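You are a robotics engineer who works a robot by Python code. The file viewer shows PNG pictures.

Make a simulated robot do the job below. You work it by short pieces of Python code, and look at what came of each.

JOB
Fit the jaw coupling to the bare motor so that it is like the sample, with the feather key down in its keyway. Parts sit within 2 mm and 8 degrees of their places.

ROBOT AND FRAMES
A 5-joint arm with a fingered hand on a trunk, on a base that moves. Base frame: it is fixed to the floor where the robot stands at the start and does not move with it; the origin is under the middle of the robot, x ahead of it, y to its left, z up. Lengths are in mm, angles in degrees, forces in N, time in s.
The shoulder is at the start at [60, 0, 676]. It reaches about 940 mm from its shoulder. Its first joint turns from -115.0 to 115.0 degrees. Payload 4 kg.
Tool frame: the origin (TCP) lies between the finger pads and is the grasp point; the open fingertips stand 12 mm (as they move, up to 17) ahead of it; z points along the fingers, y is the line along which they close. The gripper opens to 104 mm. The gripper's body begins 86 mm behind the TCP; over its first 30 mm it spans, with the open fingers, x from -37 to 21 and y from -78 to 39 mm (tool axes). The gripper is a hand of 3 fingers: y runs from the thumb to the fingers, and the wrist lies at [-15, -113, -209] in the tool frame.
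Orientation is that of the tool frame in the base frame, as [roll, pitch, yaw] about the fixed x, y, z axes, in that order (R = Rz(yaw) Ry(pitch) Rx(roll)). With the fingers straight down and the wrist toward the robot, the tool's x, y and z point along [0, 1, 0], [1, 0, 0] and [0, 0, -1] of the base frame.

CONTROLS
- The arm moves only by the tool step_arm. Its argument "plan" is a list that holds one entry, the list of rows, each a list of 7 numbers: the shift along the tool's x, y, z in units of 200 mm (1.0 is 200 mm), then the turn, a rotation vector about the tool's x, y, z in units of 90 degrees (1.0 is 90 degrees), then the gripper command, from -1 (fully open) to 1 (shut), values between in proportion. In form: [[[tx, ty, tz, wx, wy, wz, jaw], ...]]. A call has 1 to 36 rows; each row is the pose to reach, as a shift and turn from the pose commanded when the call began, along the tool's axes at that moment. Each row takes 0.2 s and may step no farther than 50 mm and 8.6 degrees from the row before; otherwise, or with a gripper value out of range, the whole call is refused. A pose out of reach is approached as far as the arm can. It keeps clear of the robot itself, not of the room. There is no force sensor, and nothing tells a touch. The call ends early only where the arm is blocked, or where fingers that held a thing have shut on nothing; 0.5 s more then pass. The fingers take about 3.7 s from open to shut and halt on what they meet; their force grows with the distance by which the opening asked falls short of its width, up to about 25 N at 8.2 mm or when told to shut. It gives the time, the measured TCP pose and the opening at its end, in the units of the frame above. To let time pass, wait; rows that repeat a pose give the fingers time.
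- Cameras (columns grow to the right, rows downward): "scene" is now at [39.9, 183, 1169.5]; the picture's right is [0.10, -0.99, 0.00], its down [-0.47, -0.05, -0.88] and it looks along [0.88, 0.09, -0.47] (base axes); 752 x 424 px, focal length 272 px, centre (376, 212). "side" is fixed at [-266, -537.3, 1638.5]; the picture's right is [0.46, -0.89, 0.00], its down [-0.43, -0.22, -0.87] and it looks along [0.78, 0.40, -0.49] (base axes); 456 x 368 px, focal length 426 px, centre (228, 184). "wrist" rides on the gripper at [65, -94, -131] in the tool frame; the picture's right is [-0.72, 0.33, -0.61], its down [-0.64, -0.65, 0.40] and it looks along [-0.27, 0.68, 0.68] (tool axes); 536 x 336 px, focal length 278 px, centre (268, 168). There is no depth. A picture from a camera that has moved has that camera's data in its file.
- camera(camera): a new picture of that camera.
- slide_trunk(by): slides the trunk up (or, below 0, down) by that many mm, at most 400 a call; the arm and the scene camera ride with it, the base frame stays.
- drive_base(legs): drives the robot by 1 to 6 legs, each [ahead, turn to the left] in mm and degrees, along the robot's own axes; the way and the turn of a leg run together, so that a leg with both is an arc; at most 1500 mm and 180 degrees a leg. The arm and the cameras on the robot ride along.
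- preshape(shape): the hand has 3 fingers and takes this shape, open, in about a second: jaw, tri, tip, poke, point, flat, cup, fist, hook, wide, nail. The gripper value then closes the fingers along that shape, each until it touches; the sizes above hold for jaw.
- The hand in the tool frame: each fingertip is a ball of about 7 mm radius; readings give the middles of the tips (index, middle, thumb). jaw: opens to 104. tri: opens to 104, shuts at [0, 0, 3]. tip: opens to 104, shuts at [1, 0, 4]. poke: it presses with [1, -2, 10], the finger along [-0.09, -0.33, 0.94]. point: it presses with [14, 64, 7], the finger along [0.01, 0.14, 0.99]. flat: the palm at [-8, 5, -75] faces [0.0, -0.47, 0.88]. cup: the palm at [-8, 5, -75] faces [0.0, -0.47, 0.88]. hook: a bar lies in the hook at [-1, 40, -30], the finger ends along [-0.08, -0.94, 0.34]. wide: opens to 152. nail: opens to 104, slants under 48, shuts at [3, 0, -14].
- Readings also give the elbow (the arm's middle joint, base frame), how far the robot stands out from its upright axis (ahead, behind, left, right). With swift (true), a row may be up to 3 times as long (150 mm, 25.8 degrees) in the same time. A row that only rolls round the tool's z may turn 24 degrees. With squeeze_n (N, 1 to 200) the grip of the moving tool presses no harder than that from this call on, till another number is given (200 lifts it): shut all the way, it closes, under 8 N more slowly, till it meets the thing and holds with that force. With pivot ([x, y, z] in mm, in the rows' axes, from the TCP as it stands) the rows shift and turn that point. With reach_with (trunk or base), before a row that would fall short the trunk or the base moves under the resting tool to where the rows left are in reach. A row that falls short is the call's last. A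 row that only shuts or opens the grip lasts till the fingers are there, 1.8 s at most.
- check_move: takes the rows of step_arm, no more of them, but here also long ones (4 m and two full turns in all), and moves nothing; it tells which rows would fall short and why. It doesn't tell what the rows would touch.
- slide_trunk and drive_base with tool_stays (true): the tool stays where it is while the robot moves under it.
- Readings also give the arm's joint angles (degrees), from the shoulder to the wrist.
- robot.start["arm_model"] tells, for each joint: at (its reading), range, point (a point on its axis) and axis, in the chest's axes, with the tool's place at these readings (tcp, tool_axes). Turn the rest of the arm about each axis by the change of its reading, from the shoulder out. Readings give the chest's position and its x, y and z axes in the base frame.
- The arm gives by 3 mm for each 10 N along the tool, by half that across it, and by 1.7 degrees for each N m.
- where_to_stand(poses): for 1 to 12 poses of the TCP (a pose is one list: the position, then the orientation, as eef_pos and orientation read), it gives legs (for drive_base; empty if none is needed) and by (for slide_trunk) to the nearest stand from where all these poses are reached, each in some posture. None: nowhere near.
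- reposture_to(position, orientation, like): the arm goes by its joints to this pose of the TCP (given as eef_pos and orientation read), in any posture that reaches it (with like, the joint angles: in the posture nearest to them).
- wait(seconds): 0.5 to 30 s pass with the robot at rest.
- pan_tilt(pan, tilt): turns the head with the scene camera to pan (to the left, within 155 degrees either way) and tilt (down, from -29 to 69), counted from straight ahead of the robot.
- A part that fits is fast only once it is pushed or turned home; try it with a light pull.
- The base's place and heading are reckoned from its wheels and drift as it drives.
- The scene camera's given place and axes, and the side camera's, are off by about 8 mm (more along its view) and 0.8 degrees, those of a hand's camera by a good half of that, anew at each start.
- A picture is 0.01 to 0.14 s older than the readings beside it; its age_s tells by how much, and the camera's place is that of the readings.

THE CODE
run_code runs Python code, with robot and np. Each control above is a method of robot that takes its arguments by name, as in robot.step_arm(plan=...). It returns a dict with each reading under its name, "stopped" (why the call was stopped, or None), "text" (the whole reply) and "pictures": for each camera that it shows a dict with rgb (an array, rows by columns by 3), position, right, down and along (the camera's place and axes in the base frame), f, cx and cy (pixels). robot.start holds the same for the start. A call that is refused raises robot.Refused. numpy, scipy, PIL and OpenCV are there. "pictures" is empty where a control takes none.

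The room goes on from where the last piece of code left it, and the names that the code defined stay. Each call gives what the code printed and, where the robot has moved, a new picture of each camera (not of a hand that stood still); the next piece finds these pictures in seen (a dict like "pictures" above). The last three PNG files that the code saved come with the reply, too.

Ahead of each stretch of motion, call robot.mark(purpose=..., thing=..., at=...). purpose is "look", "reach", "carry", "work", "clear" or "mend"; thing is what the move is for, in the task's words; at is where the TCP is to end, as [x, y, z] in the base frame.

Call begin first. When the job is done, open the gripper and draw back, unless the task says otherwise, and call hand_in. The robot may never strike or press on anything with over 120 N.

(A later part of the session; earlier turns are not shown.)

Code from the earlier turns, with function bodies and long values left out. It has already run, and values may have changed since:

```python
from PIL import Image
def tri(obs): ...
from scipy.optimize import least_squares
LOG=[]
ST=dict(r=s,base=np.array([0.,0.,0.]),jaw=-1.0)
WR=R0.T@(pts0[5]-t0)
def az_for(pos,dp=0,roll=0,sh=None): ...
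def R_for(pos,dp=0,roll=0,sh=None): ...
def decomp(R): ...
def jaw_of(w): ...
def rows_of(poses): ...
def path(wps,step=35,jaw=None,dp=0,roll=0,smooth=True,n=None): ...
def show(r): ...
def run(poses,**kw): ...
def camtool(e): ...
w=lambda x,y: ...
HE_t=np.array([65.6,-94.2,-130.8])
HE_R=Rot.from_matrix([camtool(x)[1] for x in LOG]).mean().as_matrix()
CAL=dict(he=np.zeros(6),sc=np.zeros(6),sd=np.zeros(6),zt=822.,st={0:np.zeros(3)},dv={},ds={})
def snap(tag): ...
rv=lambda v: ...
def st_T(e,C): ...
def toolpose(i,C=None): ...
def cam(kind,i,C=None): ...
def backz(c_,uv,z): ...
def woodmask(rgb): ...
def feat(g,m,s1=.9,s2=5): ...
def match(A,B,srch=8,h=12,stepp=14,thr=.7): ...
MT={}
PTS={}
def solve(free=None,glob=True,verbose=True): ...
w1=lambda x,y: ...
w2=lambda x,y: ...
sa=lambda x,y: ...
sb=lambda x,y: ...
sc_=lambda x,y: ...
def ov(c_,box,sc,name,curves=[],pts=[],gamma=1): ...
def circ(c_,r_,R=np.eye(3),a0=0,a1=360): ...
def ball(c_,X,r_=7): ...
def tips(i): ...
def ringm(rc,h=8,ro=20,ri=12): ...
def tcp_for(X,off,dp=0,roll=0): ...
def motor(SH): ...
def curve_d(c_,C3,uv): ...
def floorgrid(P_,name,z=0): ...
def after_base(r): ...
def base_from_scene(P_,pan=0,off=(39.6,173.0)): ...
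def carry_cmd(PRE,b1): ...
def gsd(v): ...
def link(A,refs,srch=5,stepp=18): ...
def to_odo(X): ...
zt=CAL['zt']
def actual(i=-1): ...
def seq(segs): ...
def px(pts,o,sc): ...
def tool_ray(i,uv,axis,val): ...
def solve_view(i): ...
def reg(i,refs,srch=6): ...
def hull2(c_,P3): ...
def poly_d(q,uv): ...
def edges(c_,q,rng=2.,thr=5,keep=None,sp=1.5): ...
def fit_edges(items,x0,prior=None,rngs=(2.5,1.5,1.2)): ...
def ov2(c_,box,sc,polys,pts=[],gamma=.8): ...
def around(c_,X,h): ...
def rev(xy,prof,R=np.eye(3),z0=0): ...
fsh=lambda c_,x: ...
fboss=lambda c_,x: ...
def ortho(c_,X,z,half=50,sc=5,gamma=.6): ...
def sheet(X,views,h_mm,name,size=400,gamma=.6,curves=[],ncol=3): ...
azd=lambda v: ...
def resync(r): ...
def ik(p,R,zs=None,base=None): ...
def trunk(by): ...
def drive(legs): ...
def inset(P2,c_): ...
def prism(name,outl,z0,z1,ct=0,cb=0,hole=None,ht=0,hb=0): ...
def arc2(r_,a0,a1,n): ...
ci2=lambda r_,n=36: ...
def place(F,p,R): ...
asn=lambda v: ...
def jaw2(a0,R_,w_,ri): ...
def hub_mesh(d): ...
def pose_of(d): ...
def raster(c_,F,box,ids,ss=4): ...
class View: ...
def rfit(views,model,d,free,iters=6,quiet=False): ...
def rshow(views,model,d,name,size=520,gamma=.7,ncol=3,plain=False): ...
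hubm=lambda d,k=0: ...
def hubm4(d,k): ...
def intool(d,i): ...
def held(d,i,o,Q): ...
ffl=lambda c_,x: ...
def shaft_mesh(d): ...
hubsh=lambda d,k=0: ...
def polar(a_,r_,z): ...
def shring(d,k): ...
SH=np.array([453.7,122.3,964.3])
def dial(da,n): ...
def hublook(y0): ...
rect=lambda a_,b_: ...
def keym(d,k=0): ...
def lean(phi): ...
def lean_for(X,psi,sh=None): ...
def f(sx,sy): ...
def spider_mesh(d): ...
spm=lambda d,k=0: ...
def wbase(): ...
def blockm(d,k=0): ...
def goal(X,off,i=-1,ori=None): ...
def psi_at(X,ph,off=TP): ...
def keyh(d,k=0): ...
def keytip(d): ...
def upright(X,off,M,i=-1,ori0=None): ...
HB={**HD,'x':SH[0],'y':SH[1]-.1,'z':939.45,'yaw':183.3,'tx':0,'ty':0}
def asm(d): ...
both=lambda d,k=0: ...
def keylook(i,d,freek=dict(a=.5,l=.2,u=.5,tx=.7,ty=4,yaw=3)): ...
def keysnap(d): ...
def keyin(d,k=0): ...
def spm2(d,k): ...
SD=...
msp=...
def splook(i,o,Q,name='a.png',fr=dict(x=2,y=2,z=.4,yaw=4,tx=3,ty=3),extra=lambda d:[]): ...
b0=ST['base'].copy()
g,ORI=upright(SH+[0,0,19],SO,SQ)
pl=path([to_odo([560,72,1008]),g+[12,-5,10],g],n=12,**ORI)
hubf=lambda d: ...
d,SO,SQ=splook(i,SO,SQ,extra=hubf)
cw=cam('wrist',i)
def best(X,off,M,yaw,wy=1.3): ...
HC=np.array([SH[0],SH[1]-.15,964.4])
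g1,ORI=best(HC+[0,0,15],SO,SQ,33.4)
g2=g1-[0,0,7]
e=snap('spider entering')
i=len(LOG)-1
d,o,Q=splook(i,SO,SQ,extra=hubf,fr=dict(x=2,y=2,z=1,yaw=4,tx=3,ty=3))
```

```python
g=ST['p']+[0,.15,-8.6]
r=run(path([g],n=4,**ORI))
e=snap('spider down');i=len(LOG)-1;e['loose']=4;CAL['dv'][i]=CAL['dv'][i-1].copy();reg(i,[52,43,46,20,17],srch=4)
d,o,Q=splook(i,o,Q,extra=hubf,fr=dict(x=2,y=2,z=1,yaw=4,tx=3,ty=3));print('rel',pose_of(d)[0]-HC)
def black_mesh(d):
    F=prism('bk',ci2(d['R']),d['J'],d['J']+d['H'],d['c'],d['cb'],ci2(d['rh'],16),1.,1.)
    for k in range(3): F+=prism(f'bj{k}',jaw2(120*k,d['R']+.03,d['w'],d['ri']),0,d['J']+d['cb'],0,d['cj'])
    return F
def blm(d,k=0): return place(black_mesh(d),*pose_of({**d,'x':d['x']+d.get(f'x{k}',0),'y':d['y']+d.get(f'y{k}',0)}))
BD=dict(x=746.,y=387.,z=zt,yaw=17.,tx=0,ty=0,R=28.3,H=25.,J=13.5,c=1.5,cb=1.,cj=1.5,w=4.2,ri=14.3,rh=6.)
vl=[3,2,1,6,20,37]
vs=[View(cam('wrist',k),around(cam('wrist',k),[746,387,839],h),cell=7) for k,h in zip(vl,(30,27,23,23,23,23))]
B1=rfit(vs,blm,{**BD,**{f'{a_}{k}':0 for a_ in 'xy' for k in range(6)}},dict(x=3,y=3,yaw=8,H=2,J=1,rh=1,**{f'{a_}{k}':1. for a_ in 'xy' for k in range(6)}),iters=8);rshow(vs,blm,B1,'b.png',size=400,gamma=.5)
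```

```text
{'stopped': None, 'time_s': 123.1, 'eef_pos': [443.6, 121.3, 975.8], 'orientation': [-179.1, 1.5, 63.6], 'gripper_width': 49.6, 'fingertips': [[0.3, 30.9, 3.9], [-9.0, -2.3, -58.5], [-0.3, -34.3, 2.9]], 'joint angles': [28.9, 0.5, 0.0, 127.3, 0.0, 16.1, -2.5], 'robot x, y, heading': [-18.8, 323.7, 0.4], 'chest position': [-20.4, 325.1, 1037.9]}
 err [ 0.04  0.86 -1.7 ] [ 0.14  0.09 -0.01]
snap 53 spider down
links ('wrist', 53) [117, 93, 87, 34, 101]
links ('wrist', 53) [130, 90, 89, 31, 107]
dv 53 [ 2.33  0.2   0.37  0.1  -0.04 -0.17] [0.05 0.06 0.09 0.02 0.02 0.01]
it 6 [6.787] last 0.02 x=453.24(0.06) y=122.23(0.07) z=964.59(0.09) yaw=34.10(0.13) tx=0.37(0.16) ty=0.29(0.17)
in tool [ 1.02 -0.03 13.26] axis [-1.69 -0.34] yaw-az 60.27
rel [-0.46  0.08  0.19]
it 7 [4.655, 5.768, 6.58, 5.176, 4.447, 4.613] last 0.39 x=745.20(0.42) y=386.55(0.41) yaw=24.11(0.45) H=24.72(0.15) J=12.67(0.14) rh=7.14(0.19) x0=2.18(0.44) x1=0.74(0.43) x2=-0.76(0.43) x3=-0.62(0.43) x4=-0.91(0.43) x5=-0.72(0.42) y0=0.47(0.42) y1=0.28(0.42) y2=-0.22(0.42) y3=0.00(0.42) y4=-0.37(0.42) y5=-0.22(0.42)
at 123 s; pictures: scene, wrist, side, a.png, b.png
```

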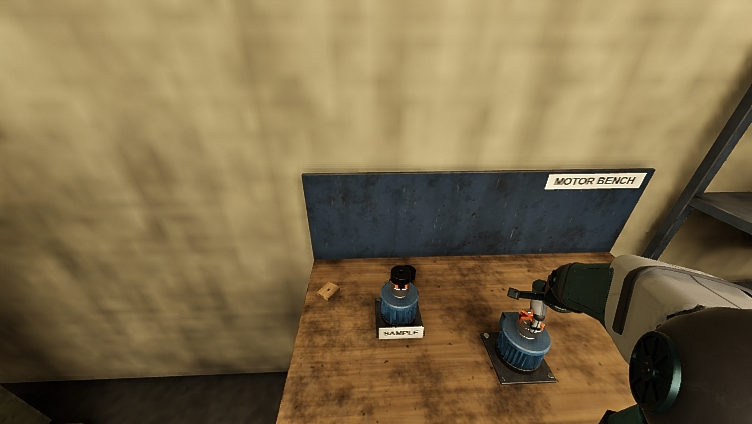

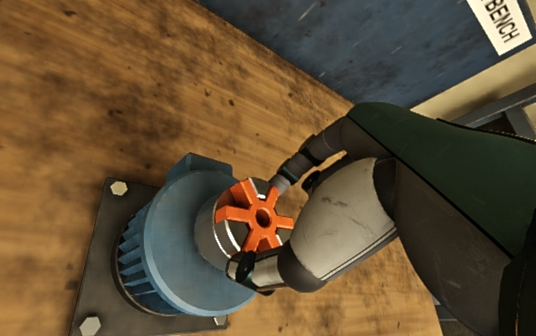

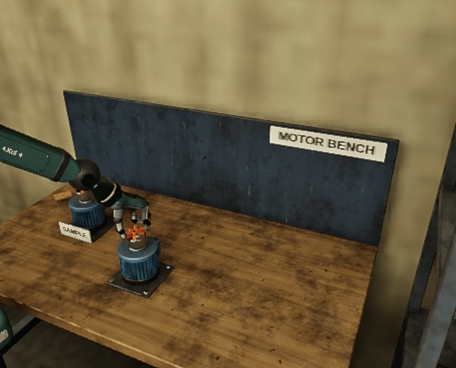

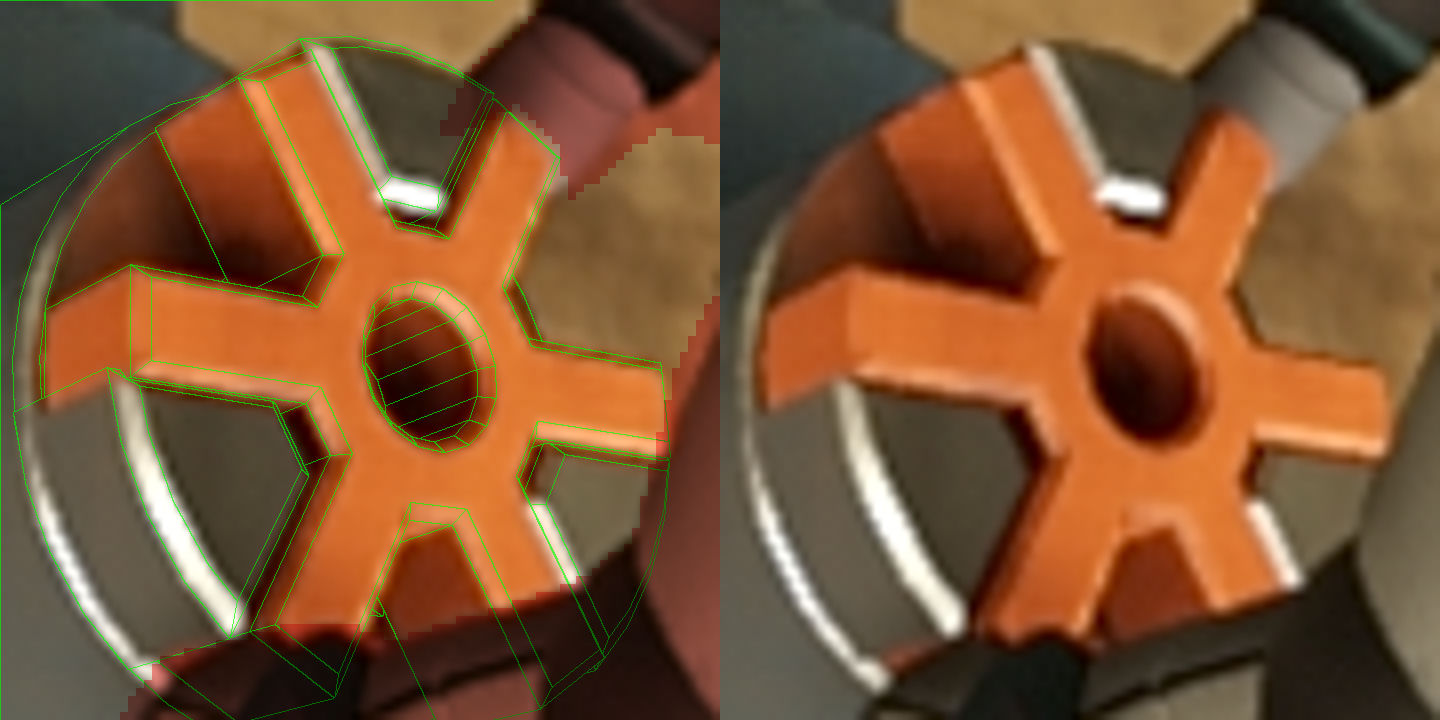

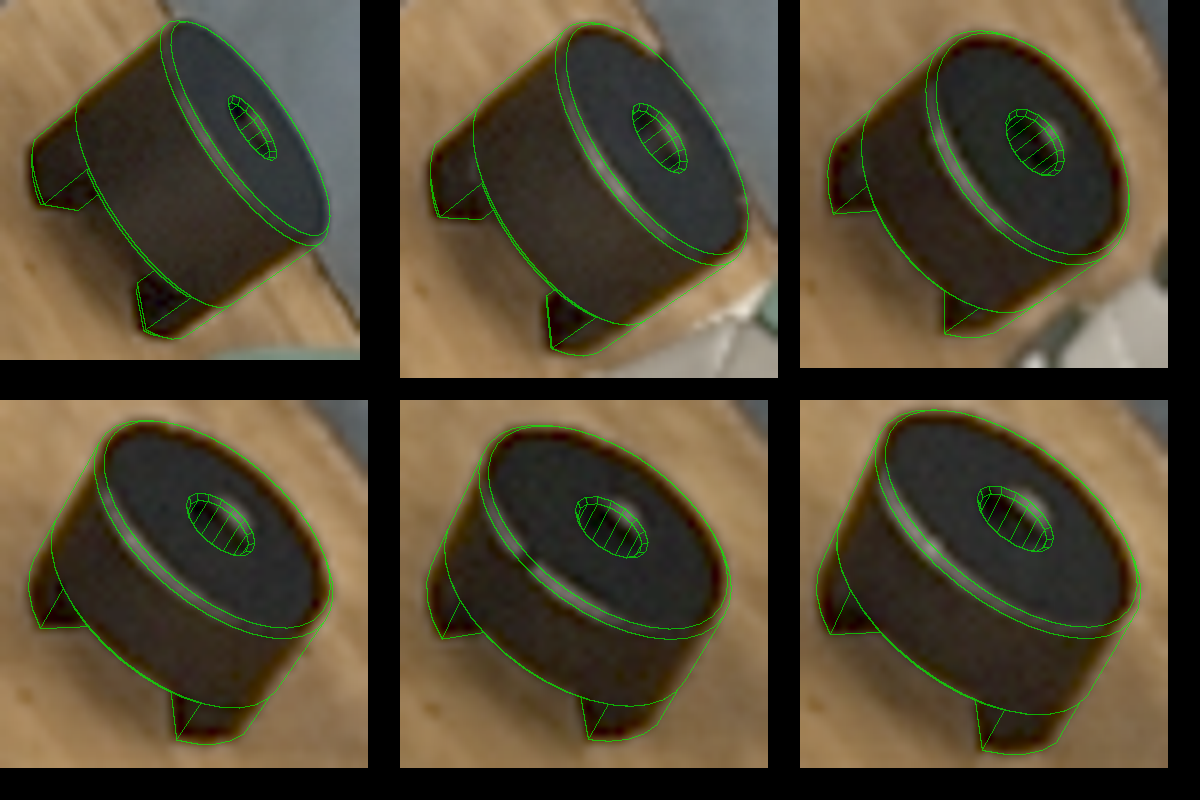

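```python
p=ST['p'];g=p+[6,4,42]
robot.mark(purpose='clear',thing='orange spider',at=list(map(float,g)))
r=run([(p,ST['R'],jaw_of(64))]+path([p+[0,0,25],g],n=4,jaw=jaw_of(72),**ORI))
e=snap('spider released');i=len(LOG)-1;e['loose']=4;CAL['dv'][i]=CAL['dv'][i-1].copy();reg(i,[52,43,46,20,17],srch=4)
cw=cam('wrist',i)
m=lambda d,k=0:spm(d)+hubsh({**HB,'yaw':d['hyaw'],'x':d['hx'],'y':d['hy'],'z':d['hz']})
v=View(cw,around(cw,SH+[0,0,4],50),[px([(405,990),(430,900),(490,850),(580,845),(665,800),(725,820),(990,680),(1100,600),(1100,1200),(405,1200)],(173,174),9)])
SPF=rfit([v],m,{**d,'hyaw':183.4,'hx':HB['x'],'hy':HB['y'],'hz':HB['z'],'tx':0,'ty':0},dict(x=1,y=1,z=1,yaw=3,tx=2,ty=2,hyaw=2,hx=.5,hy=.5,hz=.3),iters=8);rshow([v],m,SPF,'a.png',size=700,plain=True,gamma=.8)
SAMP=tri([(cam(k,j),u,v_) for k,j,u,v_,_ in PTS['samp']])[0];print(SAMP)
CB=HE_t+CAL['he'][:3]-HE_R[:,2]*8
ims=[]
for k,j in (('scene',1),('scene',2),('scene',9),('side',1),('scene',42),('scene',53)):
    c_=cam(k,j);p,R=toolpose(j);X=p+R@CB;ims.append(ov(c_,around(c_,X,25),8,None,[ball(c_,X,22)],[X],gamma=.6))
Image.fromarray(np.vstack([np.hstack(ims[:3]),np.hstack(ims[3:])])).save('b.png')
BL=np.array([745.2,386.6,zt+26.5])
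for ph in (0,-6,-12,-18):
    _,dp,ro=lean(ph);g=goal(BL,[-3,-1.5,4.5],ori=(dp,ro));R=goal.R;p=BL-R@[-3,-1.5,4.5];X=p+R@CB
    print(ph,'camera gap',round(np.hypot(np.hypot(*(X-SAMP)[:2])-28.3,max(0,X[2]-SAMP[2]))-22,1),X,'wrist',p+R@WR,ik(g,R_for(g,dp,ro)))
```

```text
{'stopped': None, 'time_s': 125.1, 'eef_pos': [450.1, 124.3, 1019.0], 'orientation': [-179.1, 1.3, 64.1], 'gripper_width': 71.9, 'fingertips': [[0.2, 43.1, 4.0], [-9.4, -3.4, -47.7], [0.2, -43.8, 3.1]], 'joint angles': [28.1, -2.5, 0.0, 123.1, 0.0, 23.3, -2.4], 'robot x, y, heading': [-18.8, 323.7, 0.4], 'chest position': [-20.4, 325.1, 1037.9]}
 err [ 0.54 -0.14 -0.5 ] [ 0.32 -0.   -0.31]
snap 54 spider released
links ('wrist', 54) [98, 81, 78, 40, 99]
links ('wrist', 54) [107, 78, 75, 39, 103]
dv 54 [ 2.3  -0.32 -0.07  0.16 -0.12 -0.39] [0.07 0.08 0.11 0.02 0.02 0.01]
it 7 [6.175] last 0.12 x=453.43(0.06) y=121.83(0.08) z=964.13(0.10) yaw=34.04(0.12) tx=-0.35(0.23) ty=-0.05(0.20) hyaw=183.59(0.13) hx=453.47(0.04) hy=122.04(0.06) hz=939.42(0.11)
[ 579.44  430.19 1003.73]
0 camera gap 10.8 [636.8  451.18 990.74] wrist [ 633.77  366.36 1059.8 ] [-3.51 48.24  0.   77.31  0.   17.45  0.  ]
-6 camera gap 19.6 [646.26 450.86 997.51] wrist [ 630.33  360.65 1057.34] [-2.97 47.85  0.   78.49  0.   16.24  9.91]
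-12 camera gap 25.2 [ 652.71  448.22 1002.61] wrist [ 623.15  355.46 1052.56] [-2.5  47.14  0.   80.75  0.   13.49 19.45]
-18 camera gap 27.2 [ 655.67  443.79 1005.98] wrist [ 613.06  351.09 1045.51] [-2.1  46.28  0.   83.74  0.    9.41 28.37]
at 125 s; pictures: scene, wrist, side, a.png, b.png
```

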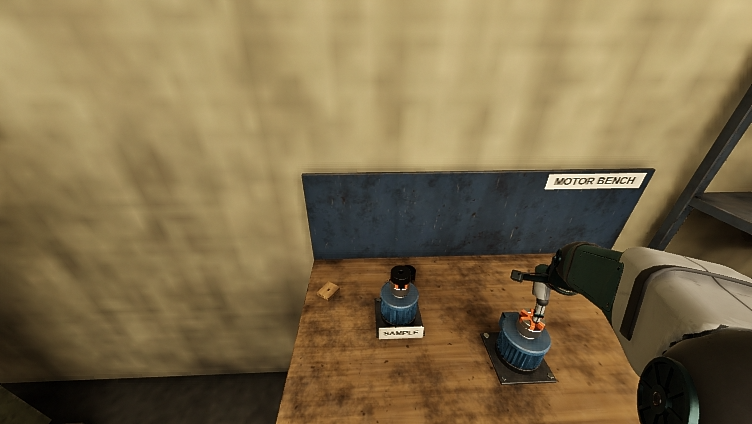

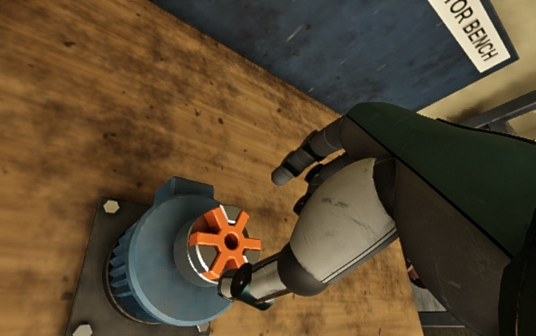

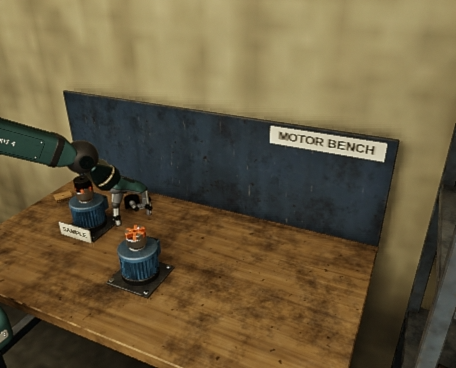

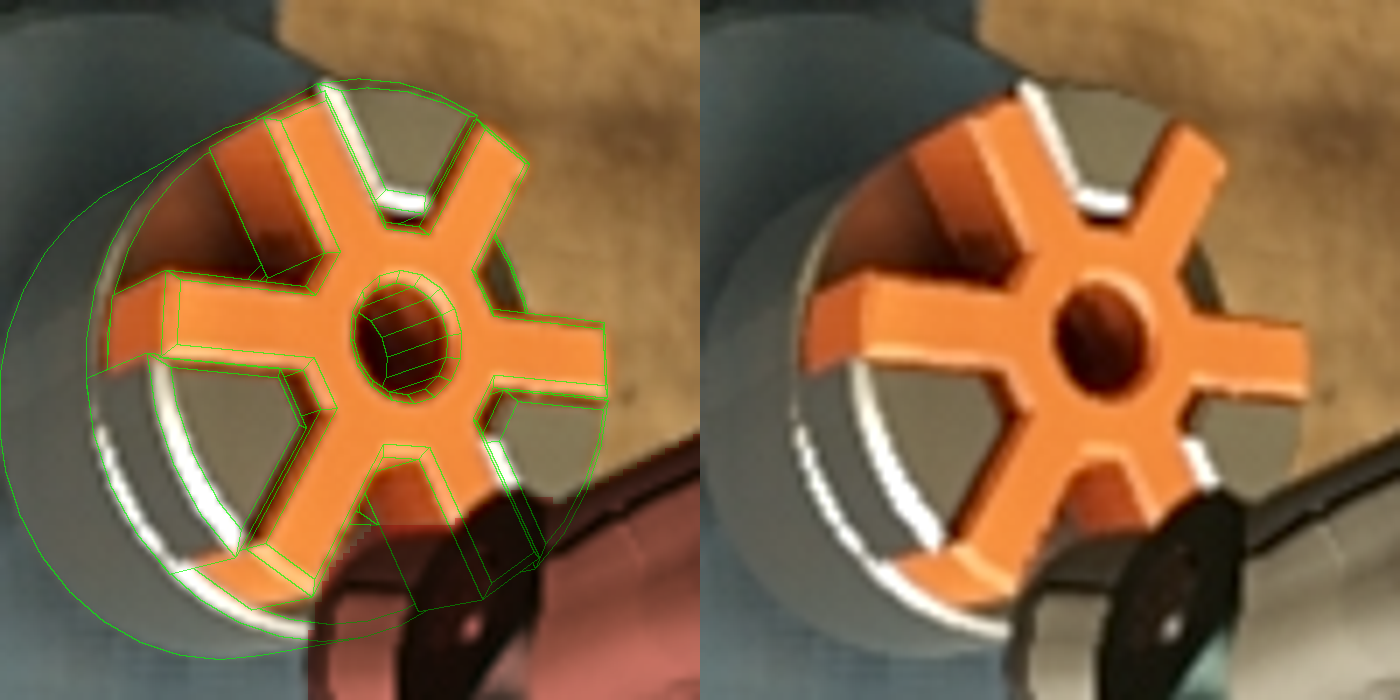

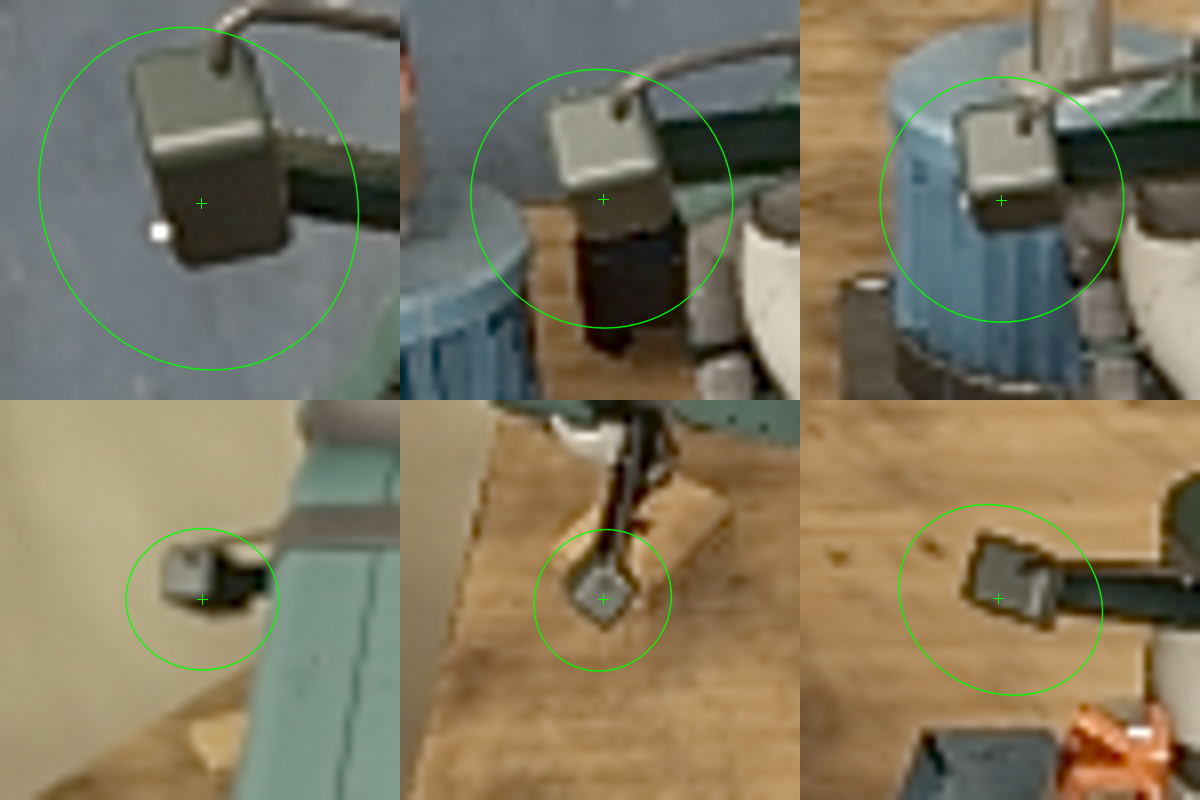

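```python
_,dp,ro=lean(-6);ORI=dict(dp=dp,roll=ro);BG=np.array([-3,-1.5,4.5])
g=goal(BL,BG,ori=(dp,ro))
robot.mark(purpose='reach',thing='black coupling hub',at=list(map(float,g)))
r=robot.preshape(shape='jaw');ST['r']=r;ST['jaw']=-1.
pl=path([g+[-12,-20,85],g+[0,0,48]],n=12,jaw=jaw_of(78),**ORI);print(robot.check_move(plan=[rows_of(pl)])['text'])
r=run(pl)
e=snap('over black');i=len(LOG)-1;e['loose']=4;CAL['dv'][i]=CAL['dv'][47].copy()
for sr in (5,3):
    for B in (1,6,20,37,38,47,54): MT[('wrist',i),('wrist',B)]=match(('wrist',i),('wrist',B),srch=sr,h=6,stepp=5)
    print([len(MT[('wrist',i),('wrist',B)]) for B in (1,6,20,37,38,47,54)],solve_view(i))
cw=cam('wrist',i);bx=around(cw,BL-[0,0,5],60);print(bx);_=ov(cw,bx,8,'a.png',gamma=.5)
_=ov(cam('side',i),(50,100,190,230),7,'b.png',gamma=.7)
```

```text
every row is in reach
fingertips at the last pose, as now bent (base frame): [[799.0, 387.0, 897.0], [796.0, 371.0, 894.0], [682.0, 391.0, 897.0]]
{'stopped': None, 'time_s': 129.1, 'eef_pos': [740.1, 385.4, 898.4], 'orientation': [179.9, -6.0, 85.4], 'gripper_width': 76.7, 'fingertips': [[6.9, 46.1, 4.0], [-11.2, 45.5, 4.0], [0.5, -47.1, 3.1]], 'joint angles': [-2.9, 43.7, 0.0, 77.4, 0.0, 21.3, 9.9], 'robot x, y, heading': [-18.8, 323.7, 0.4], 'chest position': [-20.5, 325.0, 1037.9]}
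 err [ 0.83 -0.87 -0.8 ] [-0.01 -0.1  -0.02]
snap 55 over black
[9, 24, 36, 26, 41, 8, 86] (array([ 1.61, -0.23,  0.74, -0.02, -0.28, -0.15]), array([0.26, 0.17, 0.21, 0.06, 0.14, 0.04]))
[11, 28, 41, 29, 45, 265, 85] (array([ 1.74, -0.26,  0.67, -0.06, -0.2 , -0.15]), array([0.13, 0.1 , 0.14, 0.03, 0.05, 0.02]))
(np.int64(166), np.int64(187), np.int64(286), np.int64(307))
at 129 s; pictures: scene, wrist, side, a.png, b.png
```

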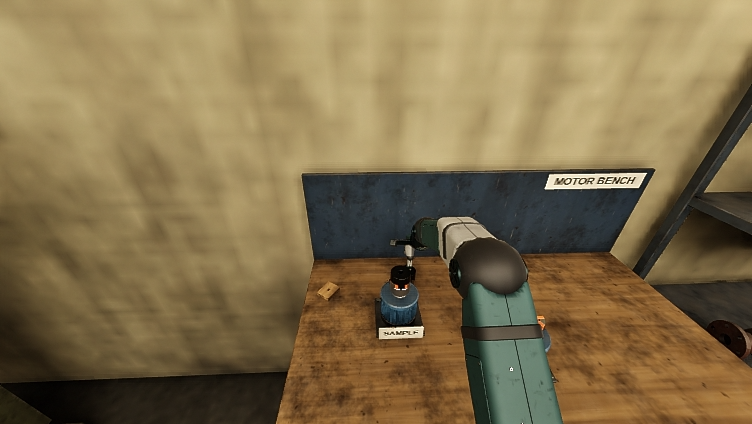

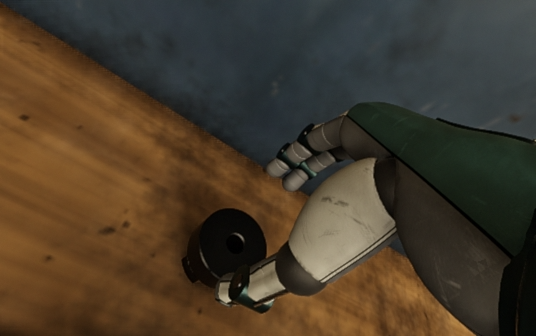

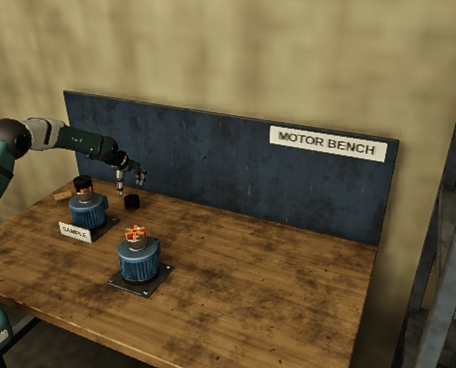

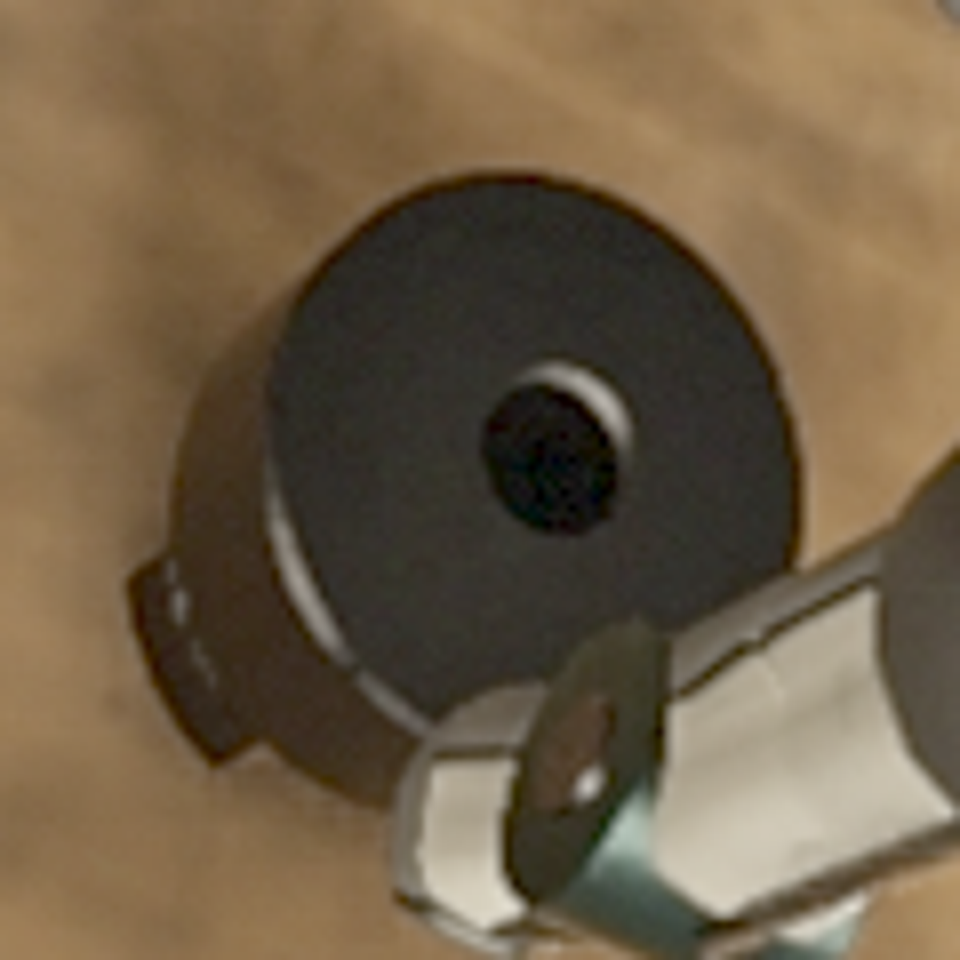

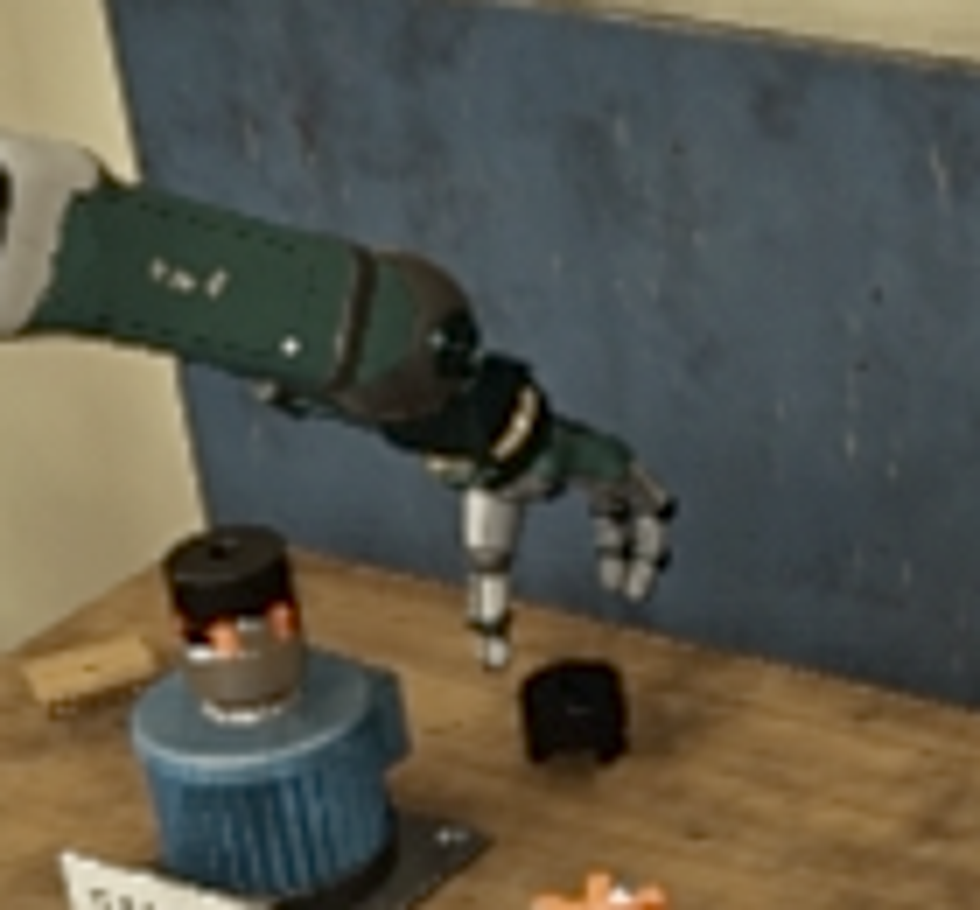

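```python
v55=View(cam('wrist',55),(174,201,274,296),[px([(380,960),(378,790),(410,725),(490,675),(550,665),(620,605),(675,615),(880,520),(960,430),(960,960)],(166,187),8)])
vs=[v55]+[View(cam('wrist',k),around(cam('wrist',k),[746,387,839],h),cell=7) for k,h in ((2,27),(6,23))]
BD.update(yaw=24.1,J=13.,H=24.7,rh=7.,cb=1.5,x=745.2,y=386.6)
B2=rfit(vs,blm,{**BD,'x1':0,'y1':0,'x2':0,'y2':0},dict(x=3,y=3,yaw=8,H=1,J=1,R=.3,rh=1,w=.5,x1=2,y1=2,x2=2,y2=2),iters=10);rshow(vs,blm,B2,'b.png',size=500,gamma=.5)
BD={k:B2[k] for k in BD};BL=np.array([BD['x'],BD['y'],zt+26.5])
g=goal(BL,BG)
r=run(path([g+[0,0,28],g],n=5,jaw=jaw_of(68),**ORI))
e=snap('at black');i=len(LOG)-1;e['loose']=4;CAL['dv'][i]=CAL['dv'][i-1].copy();reg(i,[55],srch=4)
if np.abs(CAL['dv'][i][:3]-CAL['dv'][i-1][:3]).max()<2.5:
    r=run([(ST['p'],ST['R'],1.0)],squeeze_n=20)
    e=snap('black shut');i=len(LOG)-1;e['loose']=4;CAL['dv'][i]=CAL['dv'][i-1].copy();reg(i,[55,56],srch=4)
Image.fromarray(np.hstack([ov(cam('wrist',k),(190,160,320,295),5.5,None,gamma=.5) for k in (56,i)])).save('a.png')
```

```text
it 9 [2.873, 5.538, 4.969] last 0.47 x=743.05(0.06) y=386.05(0.06) yaw=23.98(0.37) H=25.60(0.20) J=12.79(0.19) R=27.90(0.04) rh=7.10(0.06) w=4.40(0.14) x1=0.78(0.18) y1=0.18(0.13) x2=0.37(0.15) y2=-0.11(0.15)
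{'stopped': None, 'time_s': 130.5, 'eef_pos': [738.7, 384.4, 849.3], 'orientation': [179.8, -6.0, 85.3], 'gripper_width': 66.6, 'fingertips': [[4.9, 41.4, 4.0], [-10.8, 41.0, 4.2], [0.2, -43.0, 4.0]], 'joint angles': [-2.9, 47.8, 0.0, 78.9, 0.0, 15.7, 9.9], 'robot x, y, heading': [-18.8, 323.7, 0.4], 'chest position': [-20.2, 325.1, 1037.9]}
 err [ 1.03 -1.3  -1.15] [-0.02 -0.2  -0.09]
snap 56 at black
links ('wrist', 56) [84]
links ('wrist', 56) [98]
dv 56 [ 2.31 -0.07  0.45 -0.07 -0.29 -0.15] [0.05 0.05 0.09 0.03 0.09 0.02]
{'stopped': None, 'time_s': 132.1, 'eef_pos': [738.9, 386.3, 851.0], 'orientation': [179.7, -6.0, 85.4], 'gripper_width': 47.1, 'fingertips': [[6.7, 27.9, 3.9], [-10.6, 29.2, 4.2], [0.3, -35.1, 3.1]], 'joint angles': [-2.9, 47.7, 0.0, 79.0, 0.0, 15.7, 9.9], 'robot x, y, heading': [-18.8, 323.7, 0.4], 'chest position': [-20.4, 325.2, 1037.9]}
 err [1.23 0.6  0.55] [-0.02 -0.3   0.  ]
snap 57 black shut
links ('wrist', 57) [88, 128]
links ('wrist', 57) [102, 140]
dv 57 [ 1.57  0.3   0.67 -0.07 -0.31 -0.12] [0.03 0.03 0.05 0.02 0.05 0.01]
at 132 s; pictures: scene, wrist, side, b.png, a.png
```

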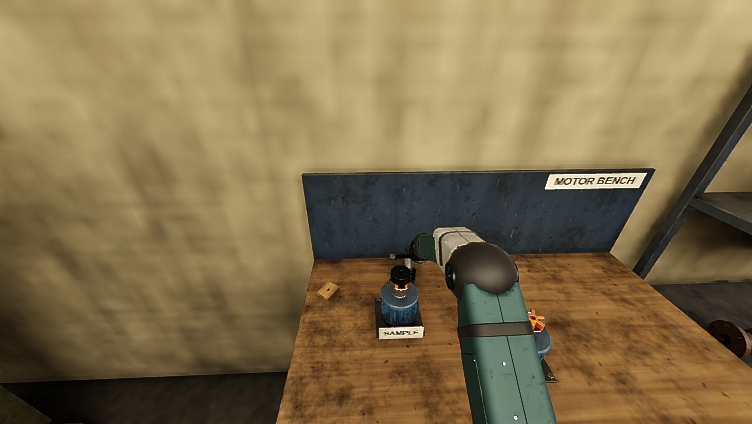

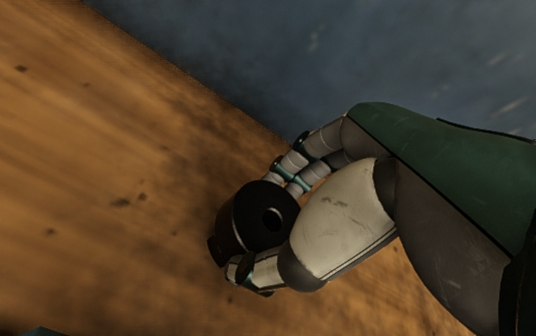

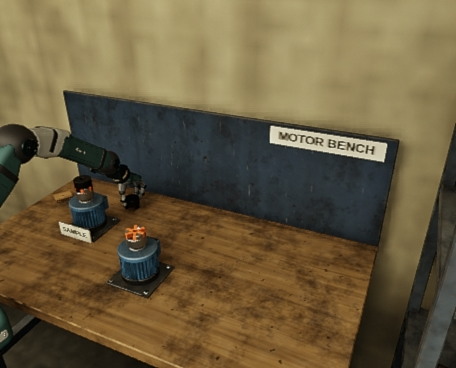

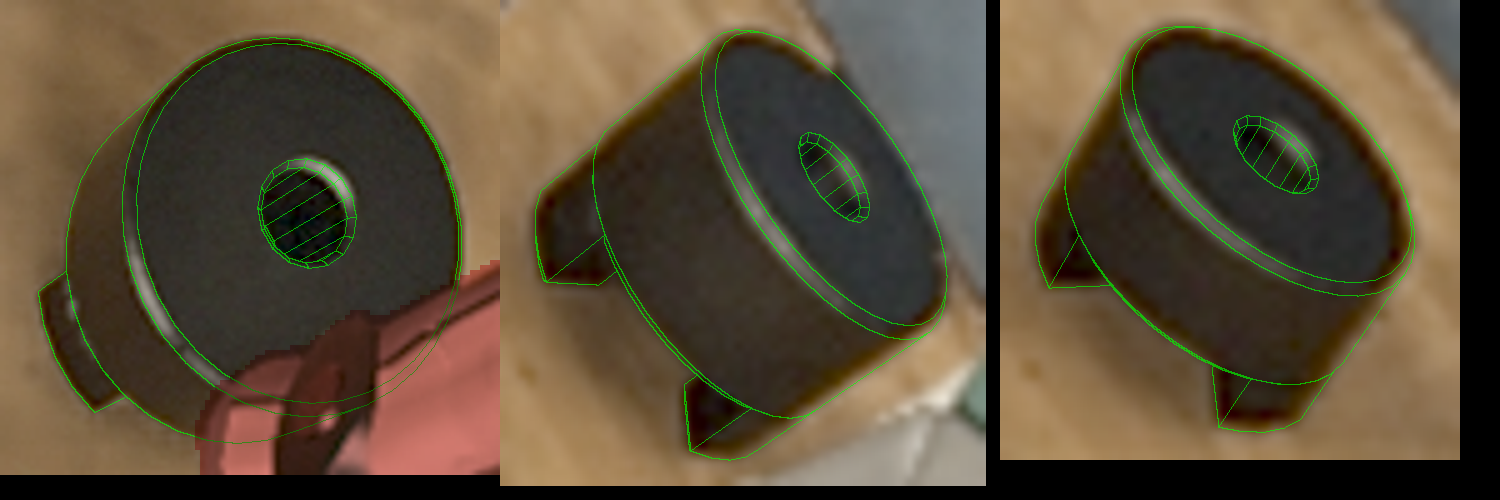

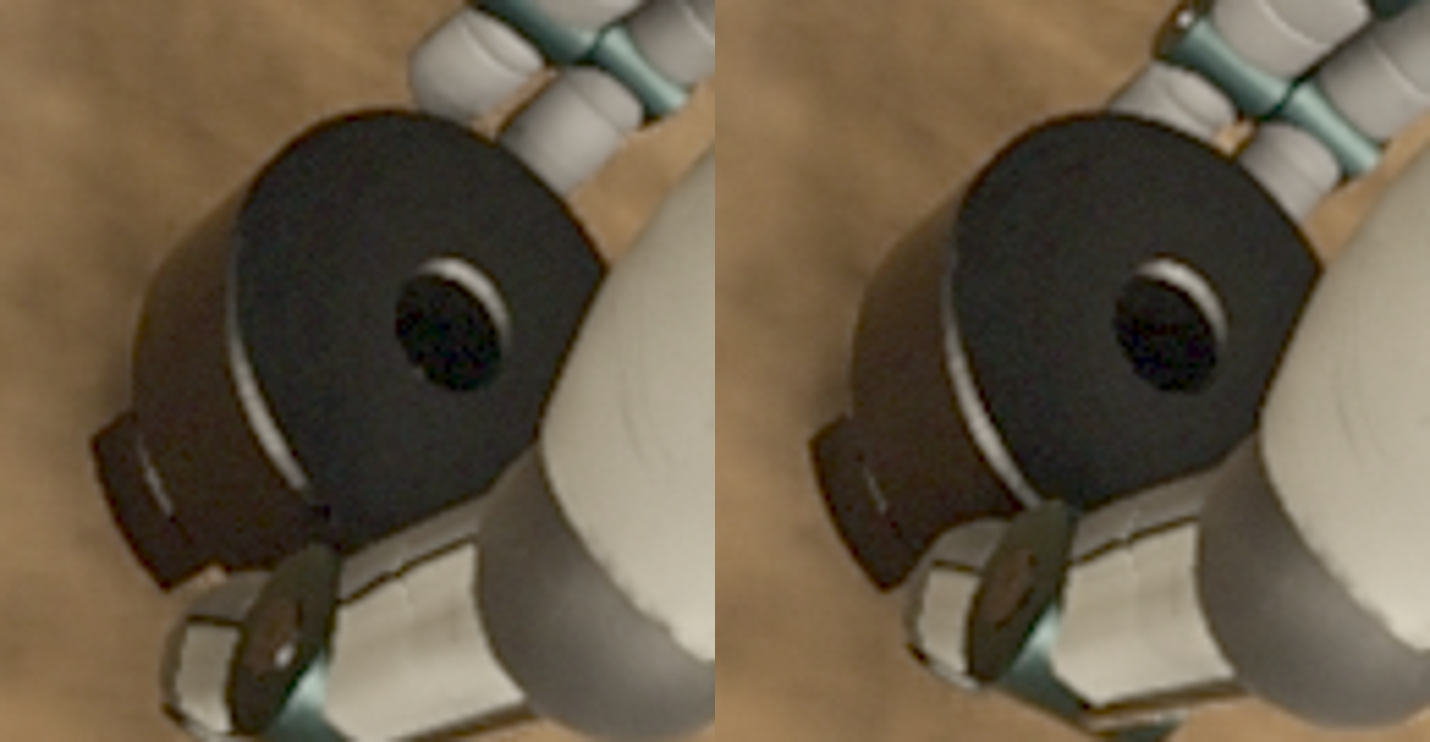

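```python
mb=[px([(890,742),(890,610),(910,560),(950,518),(1010,505),(1055,488),(1090,500),(1210,455),(1245,425),(1265,355),(1315,265),(1340,205),(1430,130),(1430,742)],(60,160),5.5),
    px([(1100,100),(1140,55),(1150,0),(1430,0),(1430,135),(1345,195),(1315,220),(1280,175),(1230,138),(1170,110)],(60,160),5.5)]
def bllook(i,o,Q,fr=dict(x=2,y=2,z=.3,yaw=3,tx=1,ty=1),extra=lambda d:[],d0={},name='a.png'):
    v=View(cam('wrist',i),(198,172,305,276),mb);m=lambda d,k=0:blm(d)+extra(d)
    d=rfit([v],m,{**(held(BD,i,o,Q) if o is not None else BD),**d0},fr,iters=12);rshow([v],m,d,name,size=750,plain=True,gamma=.5);return (d,*intool(d,i))
v56=View(cam('wrist',56),(198,172,305,276),[px([(150,742),(155,630),(200,583),(265,560),(310,530),(345,540),(480,480),(525,435),(545,360),(600,265),(625,205),(715,130),(715,742)],(190,160),5.5),px([(400,100),(400,50),(460,0),(715,0),(715,110),(640,150),(580,205),(530,155),(470,118)],(190,160),5.5)])
B3=rfit([v56,v55,vs[1],vs[2]],blm,{**BD,**{f'{a_}{k}':0 for a_ in 'xy' for k in (1,2,3)}},dict(x=3,y=3,yaw=8,H=1,J=1,R=.3,rh=1,w=.5,x1=.3,y1=.3,x2=2,y2=2,x3=2,y3=2),iters=10);BD={k:B3[k] for k in BD}
d,BO,BQ=bllook(57,None,None)
robot.mark(purpose='carry',thing='black coupling hub',at=[454,122,996])
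r=run(path([ST['p']+[0,0,40],ST['p']+[-3,-22,75]],n=6,**ORI))
e=snap('black lifted');i=len(LOG)-1;e['loose']=4;CAL['dv'][i]=CAL['dv'][i-1].copy();reg(i,[55,56,47],srch=4)
d,BO,BQ=bllook(58,BO,BQ)
```

```text
it 9 [2.798, 2.858, 5.567, 5.009] last 0.53 x=743.05(0.07) y=386.00(0.06) yaw=23.72(0.28) H=25.72(0.16) J=12.83(0.16) R=27.95(0.03) rh=7.05(0.05) w=4.49(0.10) x1=-0.05(0.05) y1=0.01(0.07) x2=0.50(0.19) y2=0.13(0.13) x3=0.12(0.16) y3=-0.19(0.15)
it 5 [3.007] last 0.05 x=742.53(0.14) y=385.88(0.12) z=820.01(0.14) yaw=23.94(0.50) tx=-0.13(0.21) ty=-0.50(0.17)
in tool [-6.48 -1.95 30.59] axis [ 6.04 -0.2 ] yaw-az 28.28
{'stopped': None, 'time_s': 133.7, 'eef_pos': [735.6, 362.1, 924.9], 'orientation': [179.9, -6.1, 83.6], 'gripper_width': 45.7, 'fingertips': [[6.7, 27.9, 3.9], [-12.0, 29.7, 4.7], [-1.0, -35.5, 3.7]], 'joint angles': [-1.1, 40.7, 0.0, 78.1, 0.0, 23.5, 9.8], 'robot x, y, heading': [-18.8, 323.7, 0.4], 'chest position': [-20.1, 325.1, 1037.9]}
 err [ 0.93 -1.6  -0.55] [ 0.09 -0.11  0.02]
snap 58 black lifted
links ('wrist', 58) [83, 77, 6]
links ('wrist', 58) [81, 76, 11]
dv 58 [ 2.49 -0.28  0.88 -0.09 -0.28 -0.13] [0.18 0.08 0.14 0.03 0.11 0.02]
it 5 [3.75] last 0.03 x=739.90(0.07) y=363.44(0.06) z=894.85(0.07) yaw=21.95(0.24) tx=0.91(0.13) ty=-0.54(0.12)
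in tool [-6.48 -2.56 30.96] axis [ 4.97 -0.15] yaw-az 28.09
at 134 s; pictures: scene, wrist, side, a.png
```

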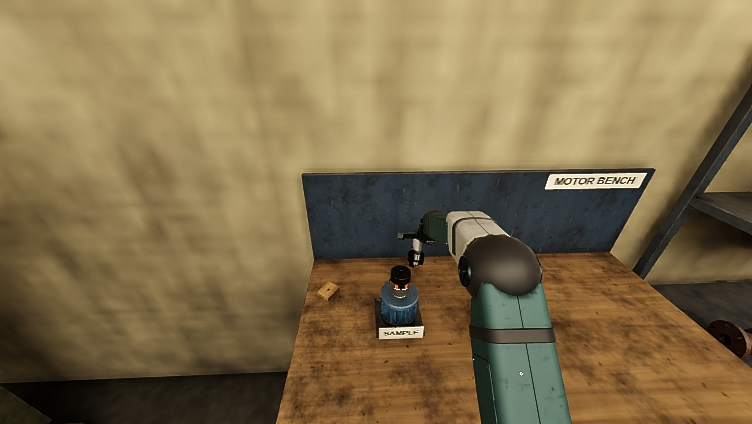

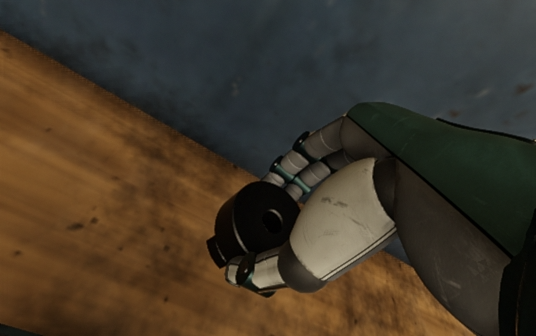

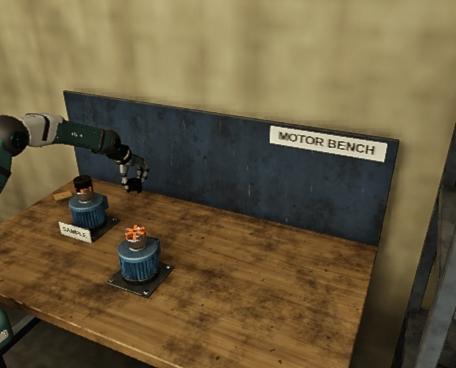

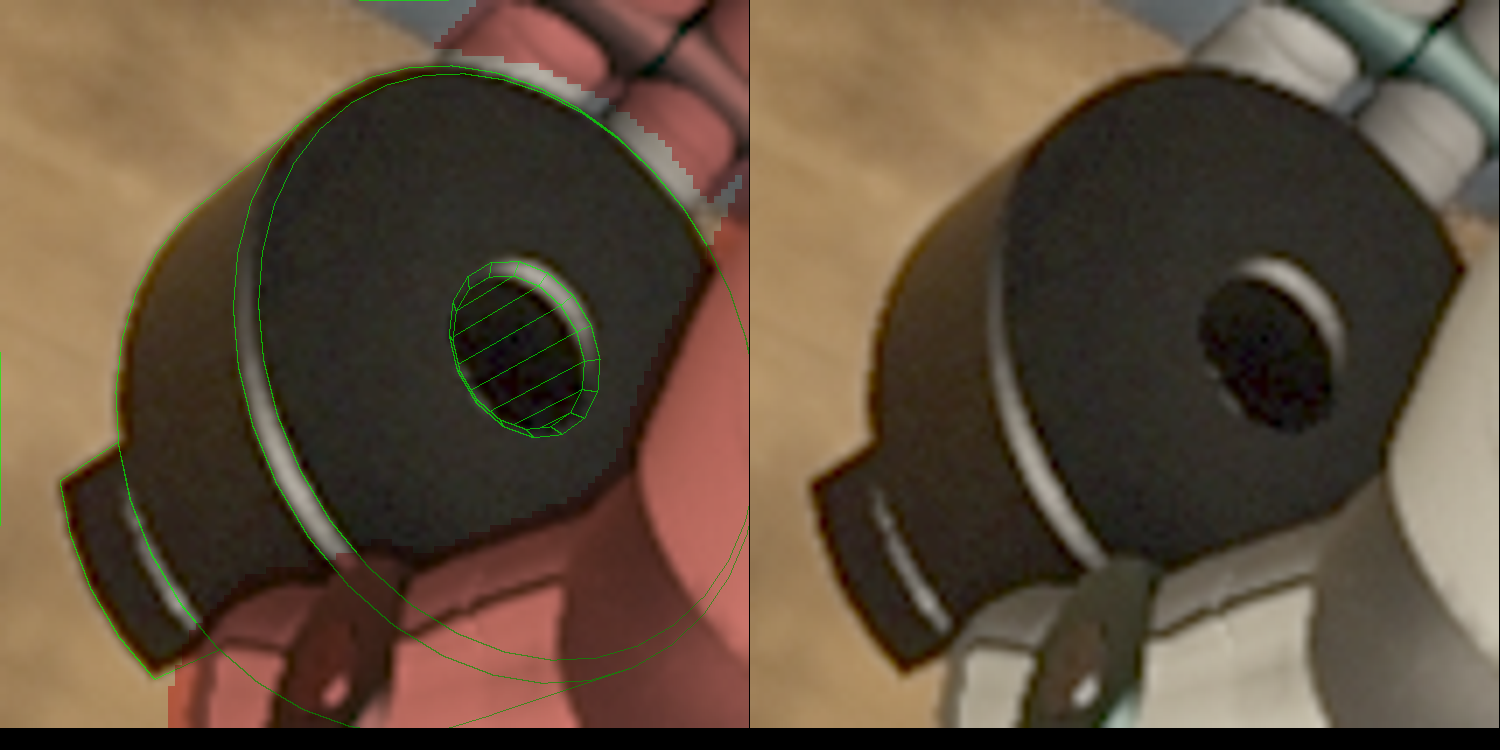

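```python
import inspect
print({k:(v if k not in('r',) else None) for k,v in ST.items()})
from PIL import Image
for k in seen: print(k, seen[k]['rgb'].shape)
ims=[Image.fromarray(seen[k]['rgb']) for k in ('scene','side','wrist') if k in seen]
W=sum(i.width for i in ims); H=max(i.height for i in ims)
S=Image.new('RGB',(W,H)); x=0
for i in ims: S.paste(i,(x,0)); x+=i.width
S.save('/tmp/now.png')
```

```text
{'r': None, 'base': array([-20.29, 324.57,   0.33]), 'jaw': 1.0, 'p': array([734.67, 363.7 , 925.45]), 'R': array([[ 0.11,  0.99,  0.01],
       [ 0.99, -0.11,  0.1 ],
       [ 0.1 ,  0.  , -0.99]]), 'st': 3}
scene (424, 752, 3)
wrist (336, 536, 3)
side (368, 456, 3)
at 134 s; pictures: now.png
```

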